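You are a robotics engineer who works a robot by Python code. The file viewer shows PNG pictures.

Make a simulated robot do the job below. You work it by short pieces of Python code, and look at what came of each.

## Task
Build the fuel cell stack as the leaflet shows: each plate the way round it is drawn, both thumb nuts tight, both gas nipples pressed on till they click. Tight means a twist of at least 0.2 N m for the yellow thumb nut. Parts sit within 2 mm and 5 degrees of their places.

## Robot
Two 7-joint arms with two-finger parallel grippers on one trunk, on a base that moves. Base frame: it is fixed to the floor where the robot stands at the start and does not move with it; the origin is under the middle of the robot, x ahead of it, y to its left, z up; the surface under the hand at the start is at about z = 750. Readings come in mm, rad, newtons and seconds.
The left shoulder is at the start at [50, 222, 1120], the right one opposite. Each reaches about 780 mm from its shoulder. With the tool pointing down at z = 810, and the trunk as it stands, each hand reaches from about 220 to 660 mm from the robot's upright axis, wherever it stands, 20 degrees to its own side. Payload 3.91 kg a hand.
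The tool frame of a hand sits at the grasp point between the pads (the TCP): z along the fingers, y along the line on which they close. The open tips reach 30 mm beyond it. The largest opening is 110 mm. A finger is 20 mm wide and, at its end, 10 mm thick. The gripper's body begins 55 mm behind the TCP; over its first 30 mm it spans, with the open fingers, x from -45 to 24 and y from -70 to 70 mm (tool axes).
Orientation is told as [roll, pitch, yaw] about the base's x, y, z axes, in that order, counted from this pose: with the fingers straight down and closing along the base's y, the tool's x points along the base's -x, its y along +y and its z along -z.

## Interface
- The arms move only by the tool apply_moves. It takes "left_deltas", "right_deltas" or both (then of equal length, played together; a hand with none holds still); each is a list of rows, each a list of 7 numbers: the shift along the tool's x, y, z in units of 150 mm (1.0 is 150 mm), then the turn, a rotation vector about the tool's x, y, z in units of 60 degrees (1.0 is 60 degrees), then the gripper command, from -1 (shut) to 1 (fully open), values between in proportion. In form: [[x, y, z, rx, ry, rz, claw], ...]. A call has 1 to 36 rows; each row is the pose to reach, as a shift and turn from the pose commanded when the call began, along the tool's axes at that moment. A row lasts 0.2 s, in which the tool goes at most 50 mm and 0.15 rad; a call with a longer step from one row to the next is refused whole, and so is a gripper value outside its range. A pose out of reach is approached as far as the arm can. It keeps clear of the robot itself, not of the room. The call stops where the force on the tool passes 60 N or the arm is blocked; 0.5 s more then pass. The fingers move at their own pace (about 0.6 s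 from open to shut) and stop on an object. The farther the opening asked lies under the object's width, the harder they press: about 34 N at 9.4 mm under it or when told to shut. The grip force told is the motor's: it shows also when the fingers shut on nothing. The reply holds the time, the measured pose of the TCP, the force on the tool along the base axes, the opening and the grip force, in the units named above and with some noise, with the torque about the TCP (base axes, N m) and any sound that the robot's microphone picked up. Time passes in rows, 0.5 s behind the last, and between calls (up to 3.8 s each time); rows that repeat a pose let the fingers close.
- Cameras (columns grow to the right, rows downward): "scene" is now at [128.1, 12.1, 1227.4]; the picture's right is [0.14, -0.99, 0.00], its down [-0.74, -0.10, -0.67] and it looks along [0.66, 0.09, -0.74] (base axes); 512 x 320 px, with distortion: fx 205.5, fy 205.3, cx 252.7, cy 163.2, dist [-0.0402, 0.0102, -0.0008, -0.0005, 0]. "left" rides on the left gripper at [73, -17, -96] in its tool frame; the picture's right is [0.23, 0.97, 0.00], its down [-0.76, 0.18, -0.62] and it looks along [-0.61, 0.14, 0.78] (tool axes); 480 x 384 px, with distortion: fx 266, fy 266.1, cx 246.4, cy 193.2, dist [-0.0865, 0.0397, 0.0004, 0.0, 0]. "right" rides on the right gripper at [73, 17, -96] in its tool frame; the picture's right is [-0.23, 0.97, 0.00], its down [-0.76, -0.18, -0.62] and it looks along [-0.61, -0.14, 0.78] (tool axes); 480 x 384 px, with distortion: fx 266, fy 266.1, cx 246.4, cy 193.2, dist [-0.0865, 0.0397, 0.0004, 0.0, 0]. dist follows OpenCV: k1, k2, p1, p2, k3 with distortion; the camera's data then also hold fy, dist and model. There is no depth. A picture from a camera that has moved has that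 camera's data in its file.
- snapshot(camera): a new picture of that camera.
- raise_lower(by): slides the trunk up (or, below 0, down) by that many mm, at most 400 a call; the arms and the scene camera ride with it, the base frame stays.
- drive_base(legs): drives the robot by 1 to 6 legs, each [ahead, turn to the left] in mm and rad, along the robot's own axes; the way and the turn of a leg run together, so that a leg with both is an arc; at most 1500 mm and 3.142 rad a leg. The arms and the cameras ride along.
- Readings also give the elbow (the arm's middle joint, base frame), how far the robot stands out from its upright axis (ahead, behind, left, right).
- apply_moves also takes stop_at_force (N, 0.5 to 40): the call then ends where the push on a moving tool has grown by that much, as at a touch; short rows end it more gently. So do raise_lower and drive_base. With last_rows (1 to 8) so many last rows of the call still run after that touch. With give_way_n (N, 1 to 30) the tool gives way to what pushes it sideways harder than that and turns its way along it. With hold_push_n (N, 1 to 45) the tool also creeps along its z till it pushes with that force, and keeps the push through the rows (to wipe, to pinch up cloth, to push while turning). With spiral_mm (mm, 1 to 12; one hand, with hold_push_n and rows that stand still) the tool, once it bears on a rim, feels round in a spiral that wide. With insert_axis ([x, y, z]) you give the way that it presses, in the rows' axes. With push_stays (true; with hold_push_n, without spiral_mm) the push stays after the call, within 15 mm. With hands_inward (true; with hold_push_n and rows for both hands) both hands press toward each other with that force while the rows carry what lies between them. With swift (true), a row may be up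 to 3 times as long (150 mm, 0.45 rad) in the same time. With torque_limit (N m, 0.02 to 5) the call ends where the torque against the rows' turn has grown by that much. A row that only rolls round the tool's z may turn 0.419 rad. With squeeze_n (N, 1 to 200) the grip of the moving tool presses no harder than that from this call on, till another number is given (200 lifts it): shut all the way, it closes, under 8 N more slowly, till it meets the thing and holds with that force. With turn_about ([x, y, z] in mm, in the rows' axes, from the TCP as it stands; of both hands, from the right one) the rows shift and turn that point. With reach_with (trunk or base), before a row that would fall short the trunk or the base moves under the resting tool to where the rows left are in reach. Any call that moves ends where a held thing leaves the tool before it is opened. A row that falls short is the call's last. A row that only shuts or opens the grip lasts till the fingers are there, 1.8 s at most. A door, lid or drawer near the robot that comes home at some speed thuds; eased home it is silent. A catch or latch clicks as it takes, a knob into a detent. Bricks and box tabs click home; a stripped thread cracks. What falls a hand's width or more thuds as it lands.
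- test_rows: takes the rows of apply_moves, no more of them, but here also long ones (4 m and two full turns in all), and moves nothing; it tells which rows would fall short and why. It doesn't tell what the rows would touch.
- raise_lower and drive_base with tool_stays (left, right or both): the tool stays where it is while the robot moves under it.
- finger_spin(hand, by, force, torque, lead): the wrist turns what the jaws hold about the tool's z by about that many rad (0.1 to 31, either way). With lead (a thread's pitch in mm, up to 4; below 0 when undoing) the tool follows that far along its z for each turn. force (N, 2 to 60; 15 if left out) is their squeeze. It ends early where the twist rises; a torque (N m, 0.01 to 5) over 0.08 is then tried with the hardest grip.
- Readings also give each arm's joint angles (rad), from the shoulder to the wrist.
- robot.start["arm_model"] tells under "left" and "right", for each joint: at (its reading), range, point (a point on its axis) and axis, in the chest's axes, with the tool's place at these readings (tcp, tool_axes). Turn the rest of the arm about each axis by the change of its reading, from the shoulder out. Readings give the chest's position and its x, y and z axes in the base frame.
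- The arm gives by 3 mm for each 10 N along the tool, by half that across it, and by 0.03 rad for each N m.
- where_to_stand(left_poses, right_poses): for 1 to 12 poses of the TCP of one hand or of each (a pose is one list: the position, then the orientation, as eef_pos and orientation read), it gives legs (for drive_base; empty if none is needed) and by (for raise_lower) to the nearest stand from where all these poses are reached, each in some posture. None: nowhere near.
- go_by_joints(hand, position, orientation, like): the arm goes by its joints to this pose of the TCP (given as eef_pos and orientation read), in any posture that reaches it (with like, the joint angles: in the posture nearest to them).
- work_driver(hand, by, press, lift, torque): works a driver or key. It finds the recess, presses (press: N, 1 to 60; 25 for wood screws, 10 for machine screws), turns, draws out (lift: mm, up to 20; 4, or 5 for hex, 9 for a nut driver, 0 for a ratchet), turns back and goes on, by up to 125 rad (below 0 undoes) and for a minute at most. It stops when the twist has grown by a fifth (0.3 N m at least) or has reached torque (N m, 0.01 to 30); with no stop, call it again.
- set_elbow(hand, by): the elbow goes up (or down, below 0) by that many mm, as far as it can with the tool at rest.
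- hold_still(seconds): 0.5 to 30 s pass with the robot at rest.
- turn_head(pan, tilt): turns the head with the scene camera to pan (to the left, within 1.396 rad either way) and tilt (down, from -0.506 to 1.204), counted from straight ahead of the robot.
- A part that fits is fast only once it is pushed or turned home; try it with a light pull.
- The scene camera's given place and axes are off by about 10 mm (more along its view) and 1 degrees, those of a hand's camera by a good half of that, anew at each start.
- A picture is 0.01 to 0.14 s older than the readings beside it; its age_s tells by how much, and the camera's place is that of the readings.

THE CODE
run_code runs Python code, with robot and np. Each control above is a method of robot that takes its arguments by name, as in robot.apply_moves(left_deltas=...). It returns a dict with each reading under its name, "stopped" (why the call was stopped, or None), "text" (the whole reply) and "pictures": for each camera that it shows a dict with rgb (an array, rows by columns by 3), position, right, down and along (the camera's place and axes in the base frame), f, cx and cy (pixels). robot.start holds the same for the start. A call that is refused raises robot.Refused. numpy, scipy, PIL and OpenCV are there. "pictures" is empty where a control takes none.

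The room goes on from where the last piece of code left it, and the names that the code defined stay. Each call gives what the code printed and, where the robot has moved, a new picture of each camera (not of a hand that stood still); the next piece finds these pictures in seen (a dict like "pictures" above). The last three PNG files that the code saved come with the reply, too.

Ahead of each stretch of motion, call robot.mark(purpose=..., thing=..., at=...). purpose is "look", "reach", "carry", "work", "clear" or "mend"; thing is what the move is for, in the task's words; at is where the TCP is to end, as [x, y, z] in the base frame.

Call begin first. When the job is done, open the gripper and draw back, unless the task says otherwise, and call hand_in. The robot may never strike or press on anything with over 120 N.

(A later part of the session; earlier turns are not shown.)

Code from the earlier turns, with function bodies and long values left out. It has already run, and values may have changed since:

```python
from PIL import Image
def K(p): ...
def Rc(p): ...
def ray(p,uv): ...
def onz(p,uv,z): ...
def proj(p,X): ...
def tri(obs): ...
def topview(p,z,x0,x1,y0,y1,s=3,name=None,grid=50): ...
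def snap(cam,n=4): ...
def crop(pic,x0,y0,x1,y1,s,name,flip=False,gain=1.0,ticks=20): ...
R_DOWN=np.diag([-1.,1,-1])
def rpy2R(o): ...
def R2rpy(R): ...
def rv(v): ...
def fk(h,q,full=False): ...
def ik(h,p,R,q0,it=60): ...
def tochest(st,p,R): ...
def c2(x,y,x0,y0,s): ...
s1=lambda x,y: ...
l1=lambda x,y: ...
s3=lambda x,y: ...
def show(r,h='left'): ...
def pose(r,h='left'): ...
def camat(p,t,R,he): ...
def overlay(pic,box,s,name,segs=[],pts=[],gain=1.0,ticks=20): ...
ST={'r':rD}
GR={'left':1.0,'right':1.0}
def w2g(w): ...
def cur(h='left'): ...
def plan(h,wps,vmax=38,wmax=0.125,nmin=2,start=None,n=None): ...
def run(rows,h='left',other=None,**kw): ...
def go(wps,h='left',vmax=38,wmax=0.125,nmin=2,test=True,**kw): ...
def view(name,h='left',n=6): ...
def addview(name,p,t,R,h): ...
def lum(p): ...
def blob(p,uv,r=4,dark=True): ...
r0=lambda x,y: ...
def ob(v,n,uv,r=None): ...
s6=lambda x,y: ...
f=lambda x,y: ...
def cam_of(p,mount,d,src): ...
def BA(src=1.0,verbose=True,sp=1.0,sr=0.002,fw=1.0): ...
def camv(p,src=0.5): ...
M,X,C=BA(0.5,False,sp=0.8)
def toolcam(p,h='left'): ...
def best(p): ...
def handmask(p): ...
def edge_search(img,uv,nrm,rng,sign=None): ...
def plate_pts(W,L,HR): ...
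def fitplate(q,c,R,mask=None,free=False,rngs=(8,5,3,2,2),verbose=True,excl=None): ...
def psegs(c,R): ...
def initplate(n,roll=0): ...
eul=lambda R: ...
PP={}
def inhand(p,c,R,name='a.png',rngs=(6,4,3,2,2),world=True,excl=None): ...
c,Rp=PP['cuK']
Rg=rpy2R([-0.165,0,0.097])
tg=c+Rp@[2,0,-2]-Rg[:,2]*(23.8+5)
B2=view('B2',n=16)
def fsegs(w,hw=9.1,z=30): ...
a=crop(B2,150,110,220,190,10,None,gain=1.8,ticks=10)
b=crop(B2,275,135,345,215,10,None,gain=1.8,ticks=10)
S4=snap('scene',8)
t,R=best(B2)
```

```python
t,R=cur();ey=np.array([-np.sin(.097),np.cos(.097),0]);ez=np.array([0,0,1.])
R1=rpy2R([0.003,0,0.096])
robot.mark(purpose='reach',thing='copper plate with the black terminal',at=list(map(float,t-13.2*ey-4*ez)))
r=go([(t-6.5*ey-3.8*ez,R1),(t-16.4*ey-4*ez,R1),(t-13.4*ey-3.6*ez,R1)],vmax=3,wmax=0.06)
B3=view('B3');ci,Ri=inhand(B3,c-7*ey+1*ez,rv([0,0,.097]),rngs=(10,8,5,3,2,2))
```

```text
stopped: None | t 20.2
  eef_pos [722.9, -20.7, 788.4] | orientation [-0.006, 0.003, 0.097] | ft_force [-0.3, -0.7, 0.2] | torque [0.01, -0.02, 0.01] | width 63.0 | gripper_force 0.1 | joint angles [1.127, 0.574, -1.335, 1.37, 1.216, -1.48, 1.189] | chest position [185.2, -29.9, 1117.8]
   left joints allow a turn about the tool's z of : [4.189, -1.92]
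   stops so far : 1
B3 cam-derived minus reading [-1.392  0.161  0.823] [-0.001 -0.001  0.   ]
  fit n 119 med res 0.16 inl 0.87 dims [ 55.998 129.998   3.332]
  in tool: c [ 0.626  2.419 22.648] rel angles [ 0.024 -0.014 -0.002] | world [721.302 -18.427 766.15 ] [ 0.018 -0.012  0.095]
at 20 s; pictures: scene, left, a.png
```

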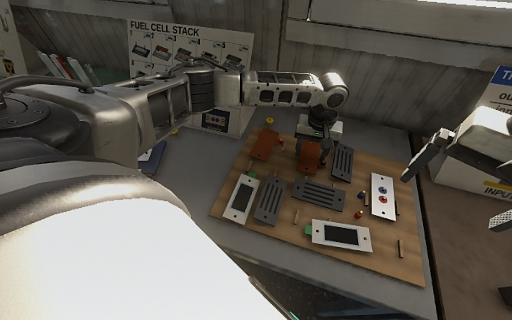

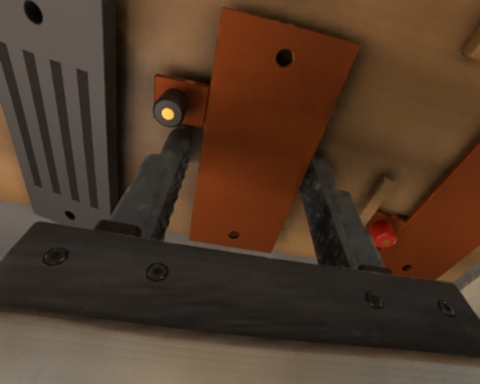

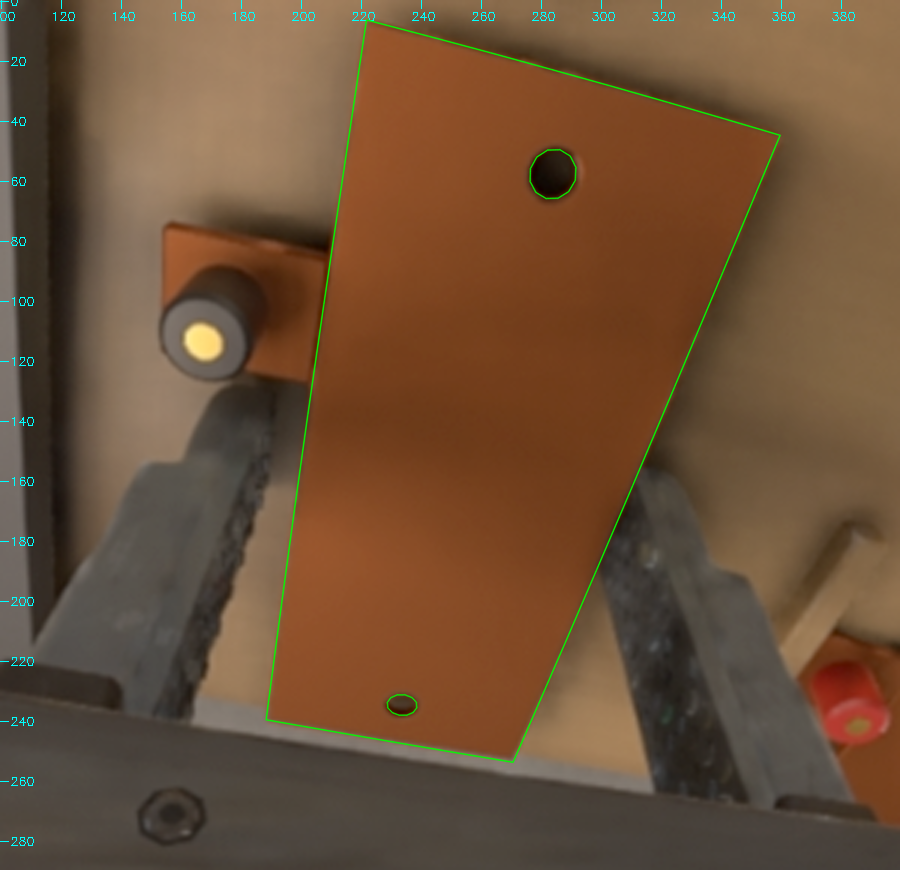

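```python
def rel(d,rot=(0,0,0),g=None,h='left'):
    return list(map(float,np.r_[np.array(d,float)/150,np.array(rot,float)/(np.pi/3),GR[h] if g is None else g]))
r=run([rel([0,2,0],g=-1),rel([0,2,0],g=-1),rel([0,2,0],g=-1)],squeeze_n=20)
B4=view('B4');ci,Ri=inhand(B4,ci*[1,0,1],Ri,world=False)
```

```text
stopped: None | t 21.1
  eef_pos [722.0, -17.1, 787.9] | orientation [-0.006, 0.003, 0.097] | ft_force [0.0, -0.7, 1.8] | torque [-0.02, 0.01, -0.01] | width 55.8 | gripper_force 20.3 | joint angles [1.124, 0.583, -1.333, 1.377, 1.216, -1.48, 1.187] | chest position [185.2, -29.8, 1117.8]
   left_mean force : [-0.22, -0.01, -0.21]
   right_mean force : [0.01, 0.04, -0.27]
   left joints allow a turn about the tool's z of : [4.189, -1.92]
   stops so far : 1
B4 cam-derived minus reading [-0.404 -0.863  1.011] [-0.001 -0.001  0.   ]
  fit n 102 med res 0.18 inl 0.88 dims [ 55.998 129.999   3.402]
  in tool: c [ 0.544  0.078 22.605] rel angles [ 0.022 -0.014 -0.002] | world [721.204 -17.664 765.802] [ 0.015 -0.011  0.095]
at 21 s; pictures: scene, left, a.png
```

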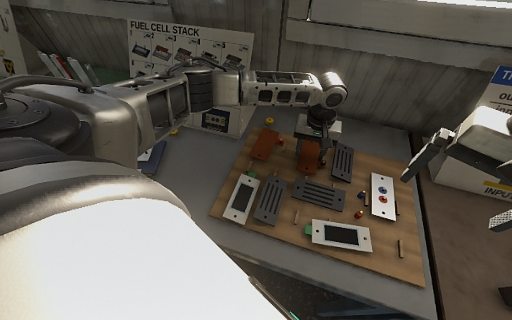

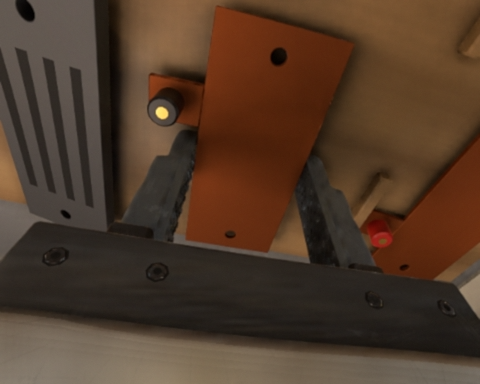

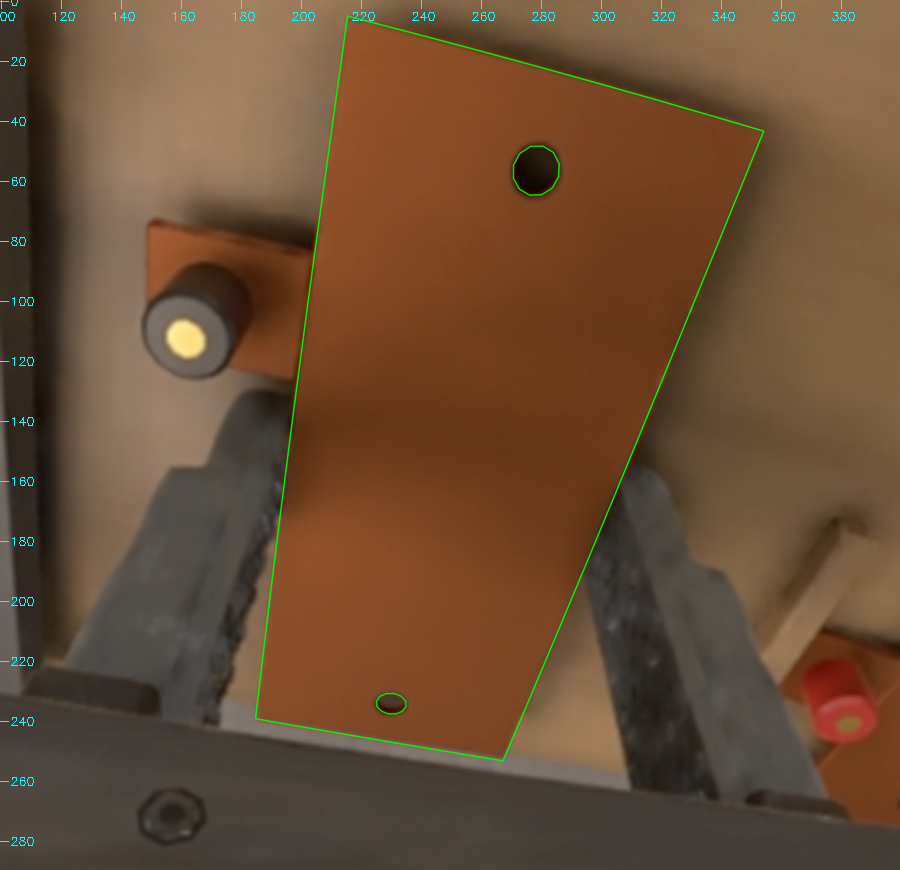

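```python
SC=np.array([515.5,472.2,0]);SY=-1.18
def sdir(y): return np.array([np.cos(y),np.sin(y),0]),np.array([-np.sin(y),np.cos(y),0])
su,sv=sdir(SY)
t,R=cur()
tg=SC-45*sv+873*ez
robot.mark(purpose='carry',thing='copper plate with the black terminal',at=list(map(float,SC+799*ez)))
rows=plan('left',[(t+[-4,4,35],R),([610,190,882],rpy2R([0,0,-0.55])),(tg,rpy2R([-0.015,0.01,SY]))])
print(len(rows),robot.test_rows(left_deltas=rows)['text'])
r=run(rows)
D1=view('D1',n=10);ci,Ri=inhand(D1,ci,Ri,world=False,name=None)
overlay(camv(D1),(0,0,480,290),3,'a.png',pts=[X[n] for n in X],gain=1.3)
```

```text
17 every row is in reach
stopped: stopped in row 12 (left hand): the held thing left the tool; the commanded pose is now the measured one | t 23.9
  eef_pos [555.1, 299.2, 882.8] | orientation [-0.004, 0.008, -0.814] | ft_force [-0.4, 0.5, 0.0] | torque [-0.02, -0.01, 0.02] | width 31.0 | gripper_force 0.1 | joint angles [1.056, 1.904, -1.342, 2.246, 1.539, -1.272, -0.124] | chest position [184.9, -30.7, 1117.5]
   left joints allow a turn about the tool's z of : [2.793, -3.142]
   heard : thud
   stops so far : 1
   stopped in row 12 (left hand) : the held thing left the tool; the commanded pose is now the measured one
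D1 cam-derived minus reading [-1.167  0.523 -0.143] [-0.003  0.001  0.   ]
  fit n 99 med res 0.09 inl 0.83 dims [ 56.    130.      2.626]
  in tool: c [ 3.623 -0.711 22.583] rel angles [0.228 0.172 0.085] | world [551.311 301.642 860.177] [ 0.223  0.179 -0.73 ]
at 25 s; pictures: scene, left, a.png
```

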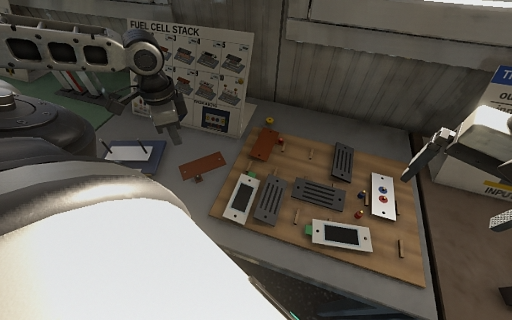

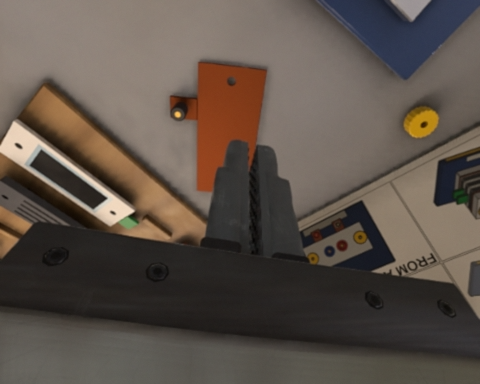

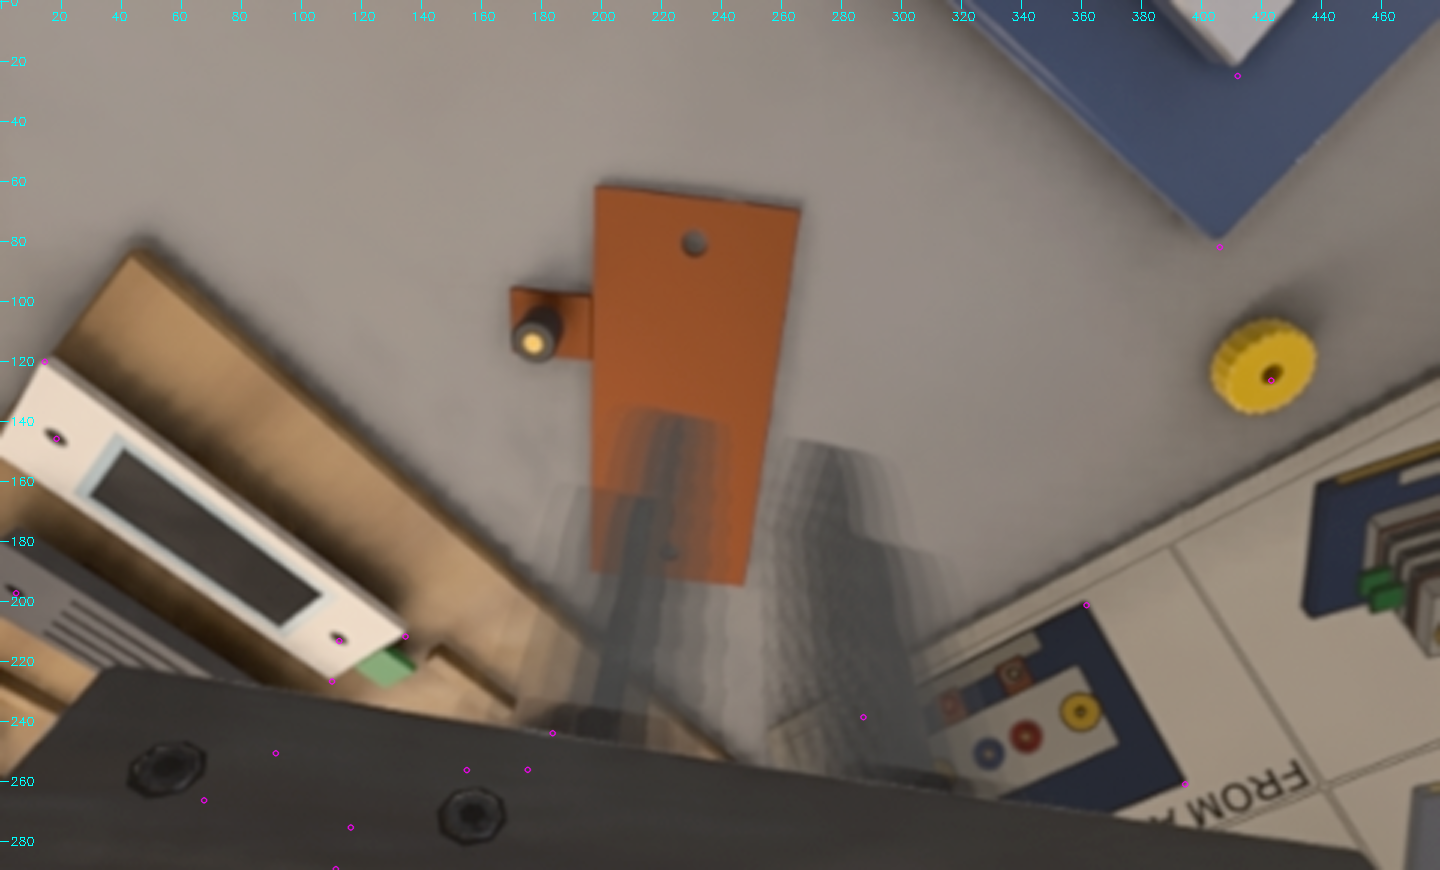

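```python
D1b=view('D1b',n=8);D1b['w']=0
q=camv(D1)
a=onz(q,s3(694,243),753)[0];b=onz(q,s3(669,552),753)[0];print(a,b,np.linalg.norm(a-b))
X['dKa']=a;X['dKb']=b
c,Rp=fitplate(camv(D1b),*initplate('dK'),handmask(D1b),rngs=(3,2,2));print(c,eul(Rp))
c,Rp=fitplate(q,*initplate('dK'),None,rngs=(3,2,2));print(c,eul(Rp))
print(ST['r']['text'])
S5=snap('scene',10);S5['h']='scene'
crop(S5,170,140,240,195,16,'a.png',gain=1.5,ticks=10)
crop(D1b,160,50,280,135,10,'b.png',gain=1.5,ticks=10)
crop(D1b,0,70,160,240,7,'c.png',gain=1.3,ticks=10)
```

```text
D1b cam-derived minus reading [-1.101  0.473 -0.791] [-0.003  0.001  0.   ]
[534.136 295.715 753.   ] [613.433 227.698 753.   ] 104.472154739379
  fit n 97 med res 0.07 inl 0.82 dims [ 56.    130.002   3.194]
[574.556 260.958 750.312] [ 0.05  -0.02  -0.706]
  fit n 152 med res 0.09 inl 0.86 dims [ 55.999 130.001   3.675]
[574.607 261.01  749.788] [-0.005 -0.012 -0.71 ]
time: 23.9
left_eef_pos: [555.1, 299.2, 882.8]
left_orientation: [-0.004, 0.008, -0.814]
left_ft_force: [-0.4, 0.5, 0.0]
left_torque: [-0.02, -0.01, 0.02]
left_width: 31.0
left_gripper_force: 0.1
left_joint angles: [1.056, 1.904, -1.342, 2.246, 1.539, -1.272, -0.124]
left_elbow: [333.5, 458.0, 1159.8]
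right_eef_pos: [536.1, -230.8, 990.5]
right_orientation: [0.0, 0.001, -0.326]
right_ft_force: [0.0, 0.2, 0.3]
right_torque: [0.03, 0.0, -0.01]
right_width: 110.0
right_gripper_force: 0.1
right_joint angles: [1.761, 0.518, -1.583, 1.864, -1.389, 1.602, -1.792]
right_elbow: [371.7, -462.7, 1167.4]
left joints allow a turn about the tool's z of: [2.793, -3.142]
trunk travel left (down, up): [-359.0, 123.0]
robot x, y, heading: [183.4, -31.7, -0.323]
stands out: [442.0, 293.0, 569.0, 408.0]
chest position: [184.9, -30.7, 1117.5]
chest axes: [[0.9477, -0.3192, -0.0003], [0.3192, 0.9477, 0.0], [0.0003, -0.0001, 1.0]]
head pan, tilt: [0.723, 0.92]
heard: thud
stops so far: 1
stopped in row 12 (left hand): the held thing left the tool; the commanded pose is now the measured one
at 25 s; pictures: a.png, b.png, c.png
```

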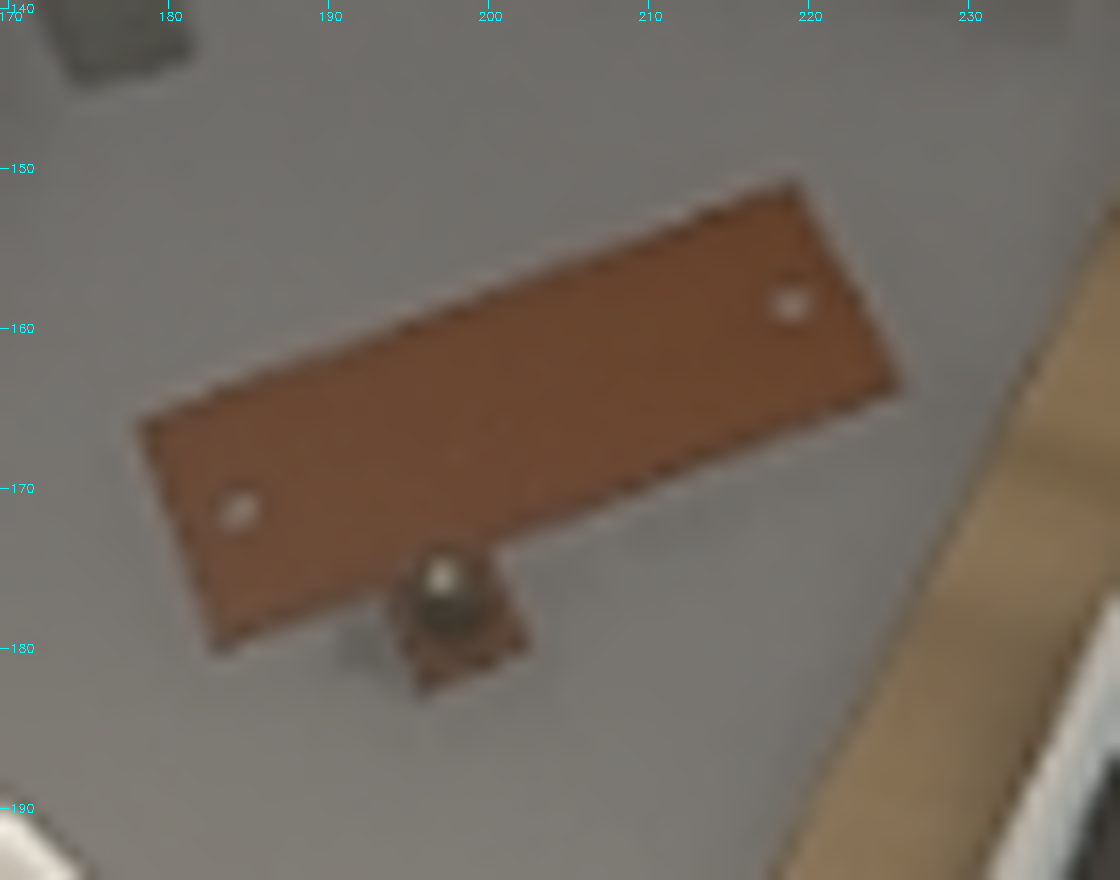

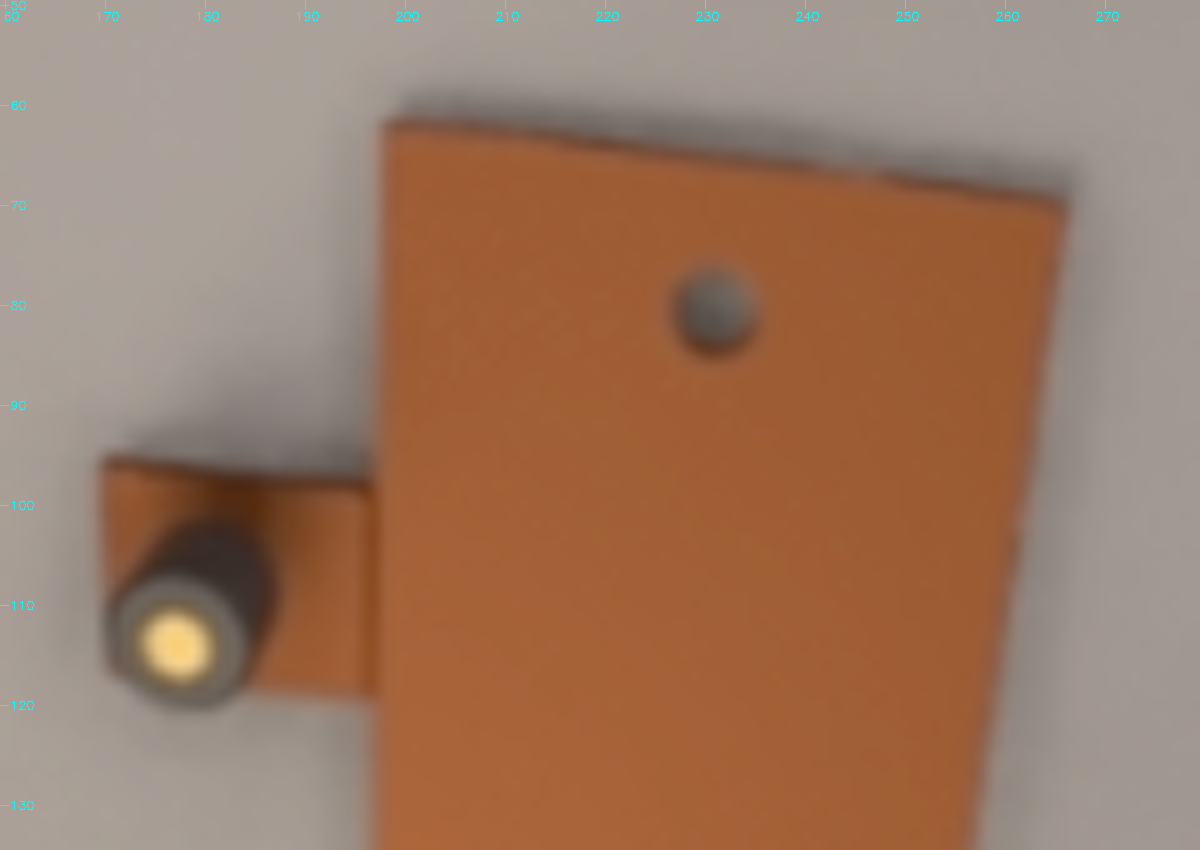

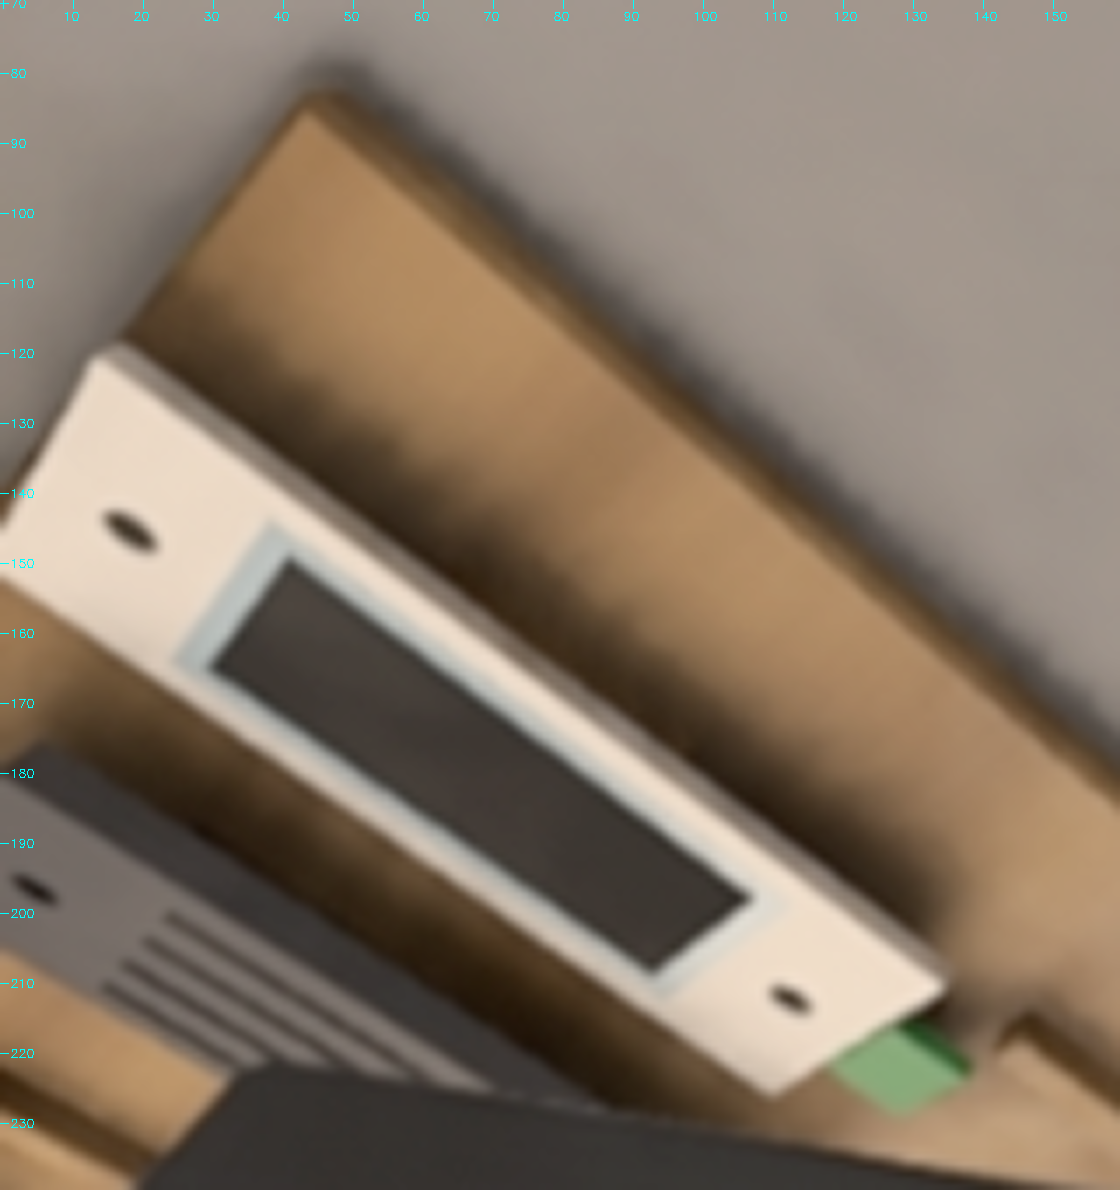

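```python
u,v=sdir(-0.71);Rg=rpy2R([0,0,-0.71])
tg=np.array([574.4,261.2,786.5])-1.0*u
robot.mark(purpose='mend',thing='copper plate with the black terminal',at=list(map(float,tg-4*ez)))
r=go([(tg+35*ez,Rg,w2g(68)),(tg,Rg)],vmax=22)
E1=view('E1');ci,Ri=inhand(E1,c,Rp)
```

```text
stopped: None | t 26.7
  eef_pos [575.0, 261.1, 785.1] | orientation [-0.003, 0.003, -0.711] | ft_force [-0.5, 0.9, 0.4] | torque [0.01, 0.02, 0.0] | width 68.1 | gripper_force 0.1 | joint angles [0.901, 1.625, -1.466, 2.124, 1.285, -1.08, 0.187] | chest position [184.7, -30.6, 1117.5]
   left joints allow a turn about the tool's z of : [3.142, -2.793]
   stops so far : 1
E1 cam-derived minus reading [-2.474  0.645  1.369] [-0.002  0.001 -0.   ]
  fit n 152 med res 0.11 inl 0.90 dims [ 55.995 130.005   3.591]
  in tool: c [-1.762  1.076 35.216] rel angles [ 0.    -0.007  0.002] | world [575.64 261.04 750.56] [-0.004 -0.005 -0.709]
at 27 s; pictures: scene, left, a.png
```

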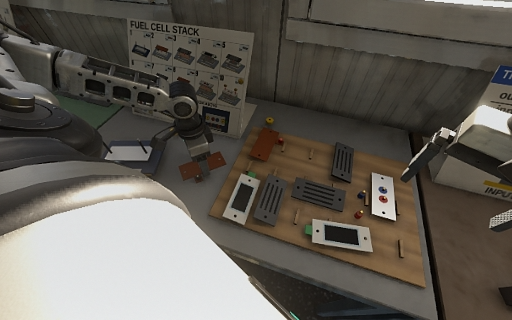

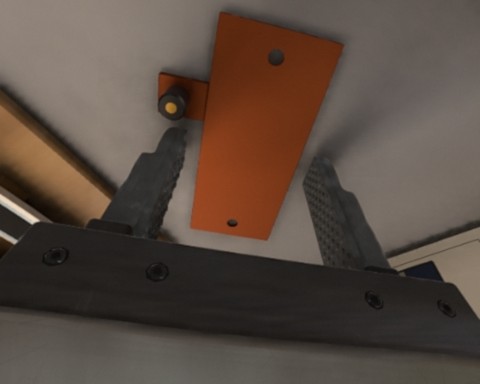

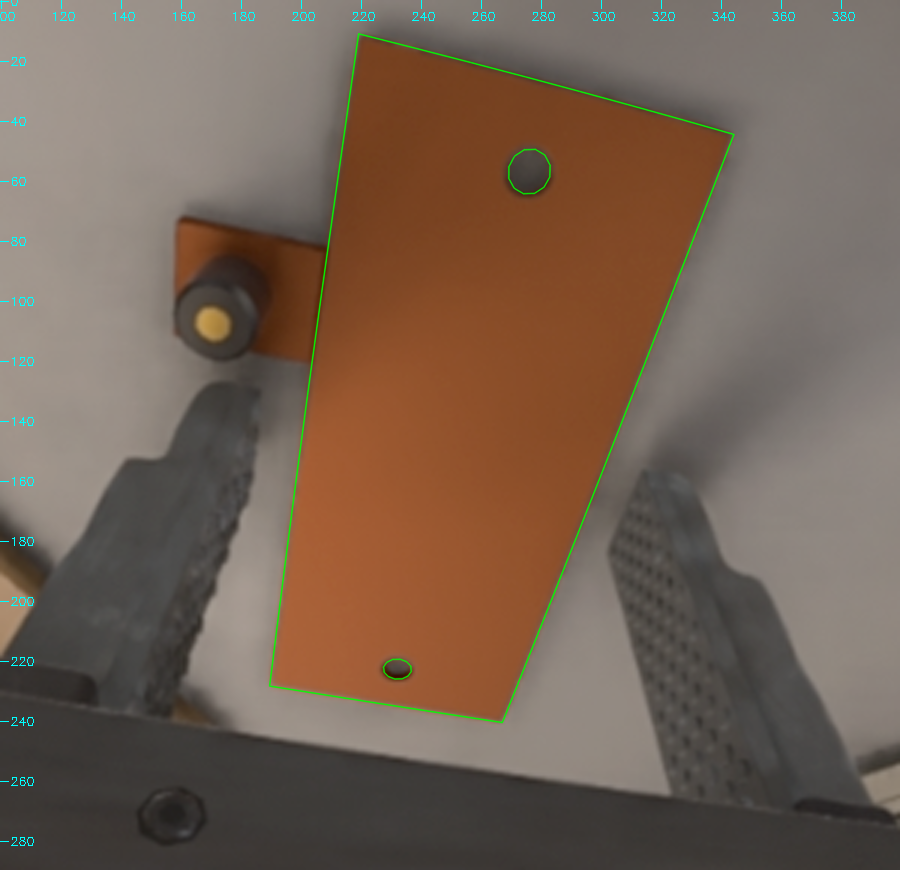

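```python
r=run([rel([-0.3*min(1,i/3),1.0*min(1,i/3),0.75*i],g=w2g(62)) for i in range(1,13)],stop_at_force=2.0)
E2=view('E2');ci,Ri=inhand(E2,c,Rp)
```

```text
stopped: stopped in row 11 (left hand): the force on the tool changed by as much as was asked; the commanded pose now lies on the row's line, as far along as the tool got | t 29.7
  eef_pos [574.8, 261.9, 779.7] | orientation [-0.003, 0.003, -0.711] | ft_force [-0.4, -0.4, -0.7] | torque [0.01, -0.02, 0.01] | width 62.1 | gripper_force 0.1 | joint angles [0.892, 1.616, -1.471, 2.11, 1.276, -1.066, 0.185] | chest position [184.6, -30.6, 1117.5]
   left joints allow a turn about the tool's z of : [3.142, -2.793]
   stops so far : 1
   stopped in row 11 (left hand) : the force on the tool changed by as much as was asked; the commanded pose now lies on the row's line, as far along as the tool got
E2 cam-derived minus reading [-0.665  0.532  1.351] [-0.003 -0.     0.   ]
  fit n 132 med res 0.14 inl 0.87 dims [ 55.99  130.005   3.476]
  in tool: c [-1.903 -0.375 30.188] rel angles [ 0.011 -0.012  0.001] | world [575.543 260.592 750.185] [ 0.007 -0.01  -0.709]
at 30 s; pictures: scene, left, a.png
```

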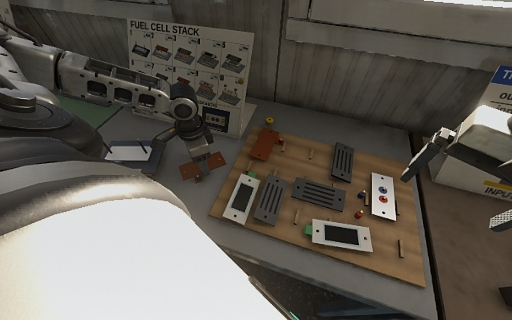

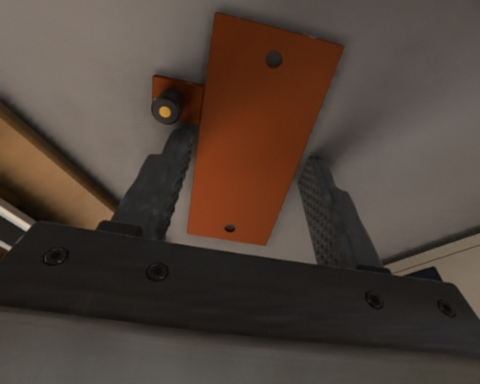

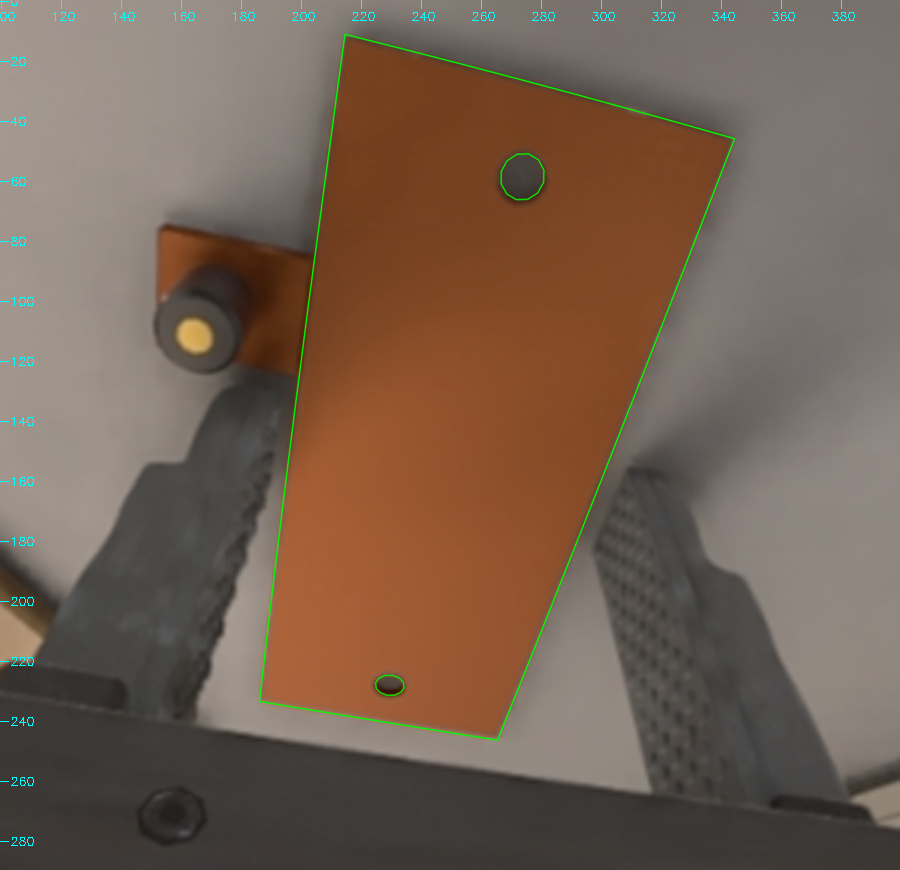

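```python
r=run([rel([0,-0.3,0.3],g=-1)]*2,squeeze_n=200)
E3=view('E3');ci,Ri=inhand(E3,ci,Ri,world=False,rngs=(3,2,2),name=None)
r=run([rel([0,0,-2]),rel([0,0,-4.5])])
E4=view('E4');ci,Ri=inhand(E4,ci,Ri,world=False,name=None)
r=robot.hold_still(seconds=2);ST['r']=r;show(r)
E5=view('E5');ci,Ri=inhand(E5,ci,Ri,world=False)
```

```text
stopped: None | t 30.4
  eef_pos [574.9, 260.7, 780.0] | orientation [-0.002, 0.003, -0.711] | ft_force [-0.6, 0.2, -0.3] | torque [0.17, 0.11, -0.03] | width 55.3 | gripper_force 33.9 | joint angles [0.892, 1.616, -1.471, 2.114, 1.272, -1.066, 0.19] | chest position [184.6, -30.6, 1117.5]
   left joints allow a turn about the tool's z of : [3.142, -2.793]
   stops so far : 1
E3 cam-derived minus reading [-2.21   1.331  0.823] [-0.002  0.002 -0.   ]
  fit n 113 med res 0.10 inl 0.89 dims [ 55.596 130.003   3.501]
  in tool: c [-1.786  0.036 29.602] rel angles [ 0.014 -0.004  0.002] | world [575.042 260.214 750.804] [ 0.01  -0.001 -0.709]
stopped: None | t 31.1
  eef_pos [573.7, 261.6, 782.7] | orientation [-0.002, 0.003, -0.713] | ft_force [1.1, -0.6, -1.7] | torque [-0.04, 0.01, -0.01] | width 55.3 | gripper_force 33.8 | joint angles [0.895, 1.625, -1.466, 2.122, 1.279, -1.075, 0.187] | chest position [184.6, -30.6, 1117.5]
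   left joints allow a turn about the tool's z of : [3.142, -2.793]
   stops so far : 1
E4 cam-derived minus reading [-1.862  0.682  1.969] [-0.002  0.001  0.002]
  fit n 114 med res 0.11 inl 0.95 dims [ 55.998 129.999   3.442]
  in tool: c [-2.069  0.169 30.375] rel angles [ 0.006 -0.011  0.001] | world [574.321 260.693 753.304] [ 0.003 -0.008 -0.711]
stopped: None | t 33.1
  eef_pos [574.0, 261.6, 782.7] | orientation [-0.002, 0.003, -0.711] | ft_force [1.0, -0.4, -1.7] | torque [0.01, -0.02, 0.01] | width 55.3 | gripper_force 33.5 | joint angles [0.895, 1.625, -1.466, 2.121, 1.279, -1.075, 0.187] | chest position [184.7, -30.5, 1117.5]
   left_mean force : [-0.14, -0.06, -2.22]
   right_mean force : [0.0, -0.13, 0.03]
   stops so far : 1
E5 cam-derived minus reading [-1.914  0.693  1.992] [-0.003  0.001  0.   ]
  fit n 113 med res 0.11 inl 0.94 dims [ 55.998 129.999   3.443]
  in tool: c [-2.074  0.167 30.357] rel angles [ 0.006 -0.011  0.001] | world [574.605 260.694 753.334] [ 0.003 -0.008 -0.709]
at 33 s; pictures: scene, left, a.png
```

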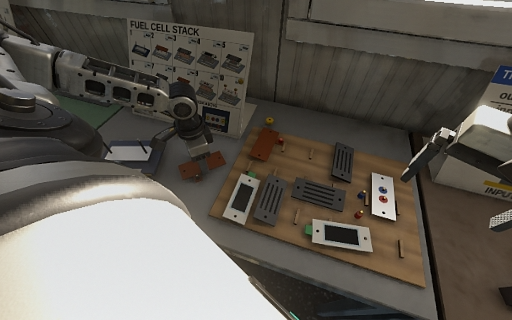

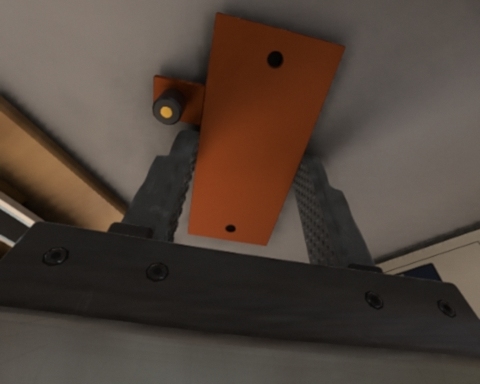

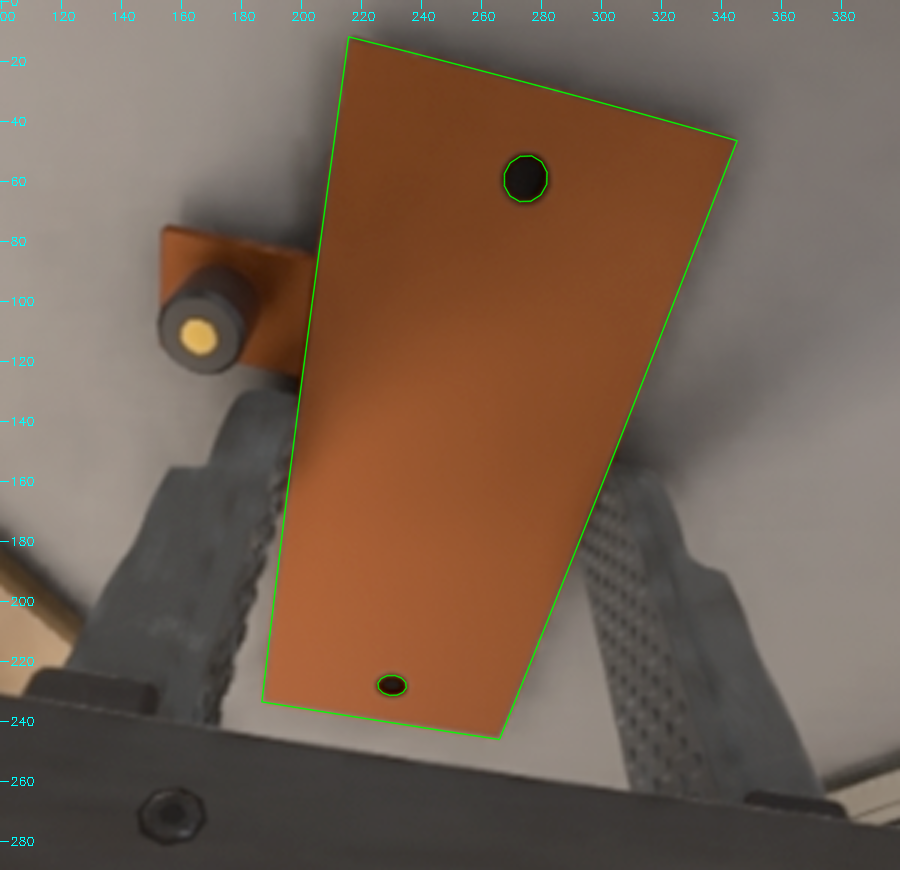

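```python
t,R=cur()
tg=SC-45*sv+876*ez
robot.mark(purpose='carry',thing='copper plate with the black terminal',at=list(map(float,SC+805*ez)))
r=go([([555,285,835],rpy2R([0,0,-0.8])),([505,370,876],rpy2R([0,0,-1.05])),(tg,rpy2R([0,0,SY]))],vmax=24,wmax=0.08)
D2=view('D2',n=10);ci,Ri=inhand(D2,ci,Ri,world=False,name=None,rngs=(3,2,2))
overlay(camv(D2),(60,0,480,290),3.5,'a.png',pts=[X[n] for n in X],gain=1.3)
```

```text
stopped: None | t 36.1
  eef_pos [475.6, 454.0, 877.8] | orientation [0.002, -0.002, -1.18] | ft_force [-0.2, 0.5, -2.1] | torque [0.0, -0.03, 0.02] | width 55.3 | gripper_force 34.0 | joint angles [1.016, 2.313, -1.593, 2.039, 1.73, -1.018, -1.18] | chest position [185.6, -30.5, 1119.0]
   left joints allow a turn about the tool's z of : [1.745, -4.887]
   stops so far : 1
D2 cam-derived minus reading [-1.228  1.412  1.142] [-0.002  0.004  0.001]
  fit n 117 med res 0.13 inl 0.80 dims [ 55.998 130.005   3.479]
  in tool: c [-1.913  0.194 30.272] rel angles [-0.007 -0.006  0.002] | world [475.918 452.946 848.103] [-0.008 -0.008 -1.177]
at 36 s; pictures: scene, left, a.png
```

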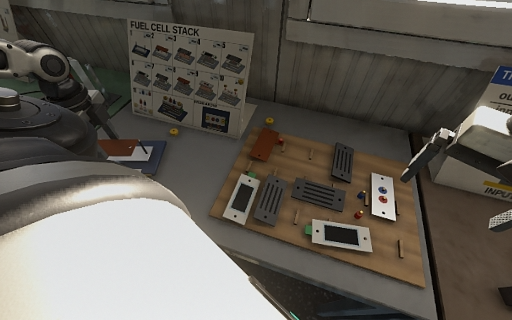

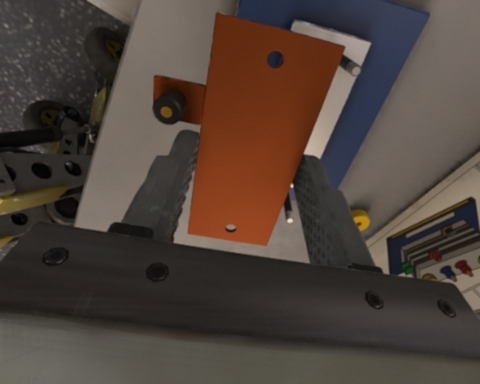

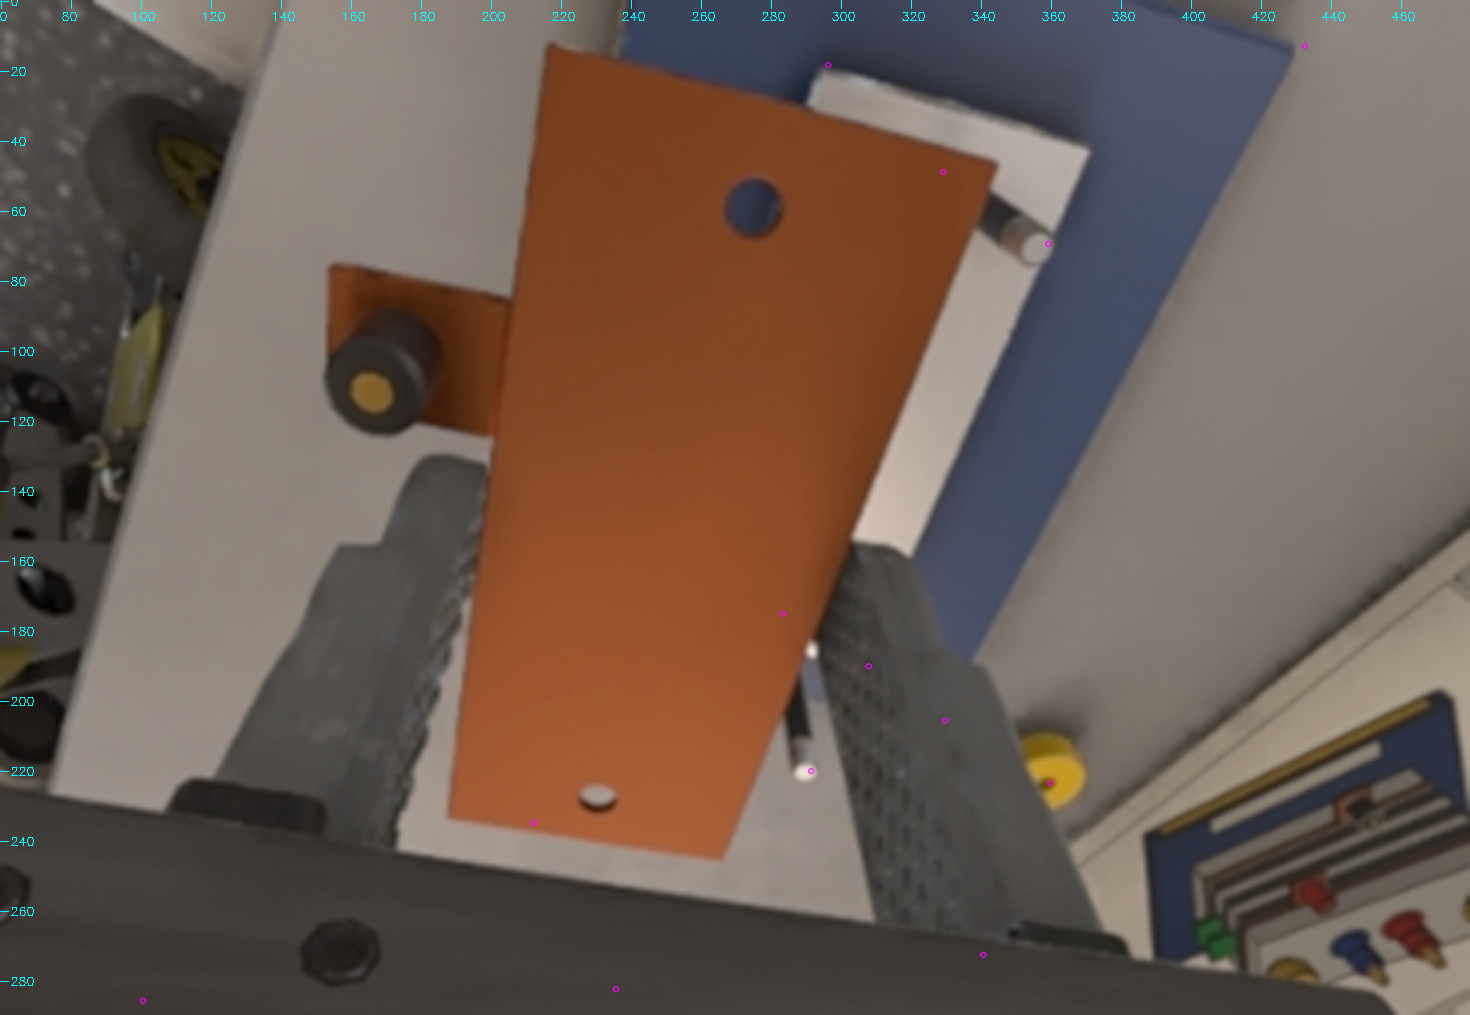

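```python
a=crop(D2,330,35,380,85,14,None,gain=1.3,ticks=10);b=crop(D2,265,185,315,235,14,None,gain=1.3,ticks=10)
Image.fromarray(np.hstack([a,b])).save('a.png')
a=crop(D2,275,0,325,50,14,None,gain=1.5,ticks=10);b=crop(D2,400,0,450,50,14,None,gain=1.5,ticks=10)
Image.fromarray(np.hstack([a,b])).save('b.png')
crop(D1b,360,0,460,145,7,'c.png',gain=1.4,ticks=10)
```

```text
at 36 s; pictures: a.png, b.png, c.png
```

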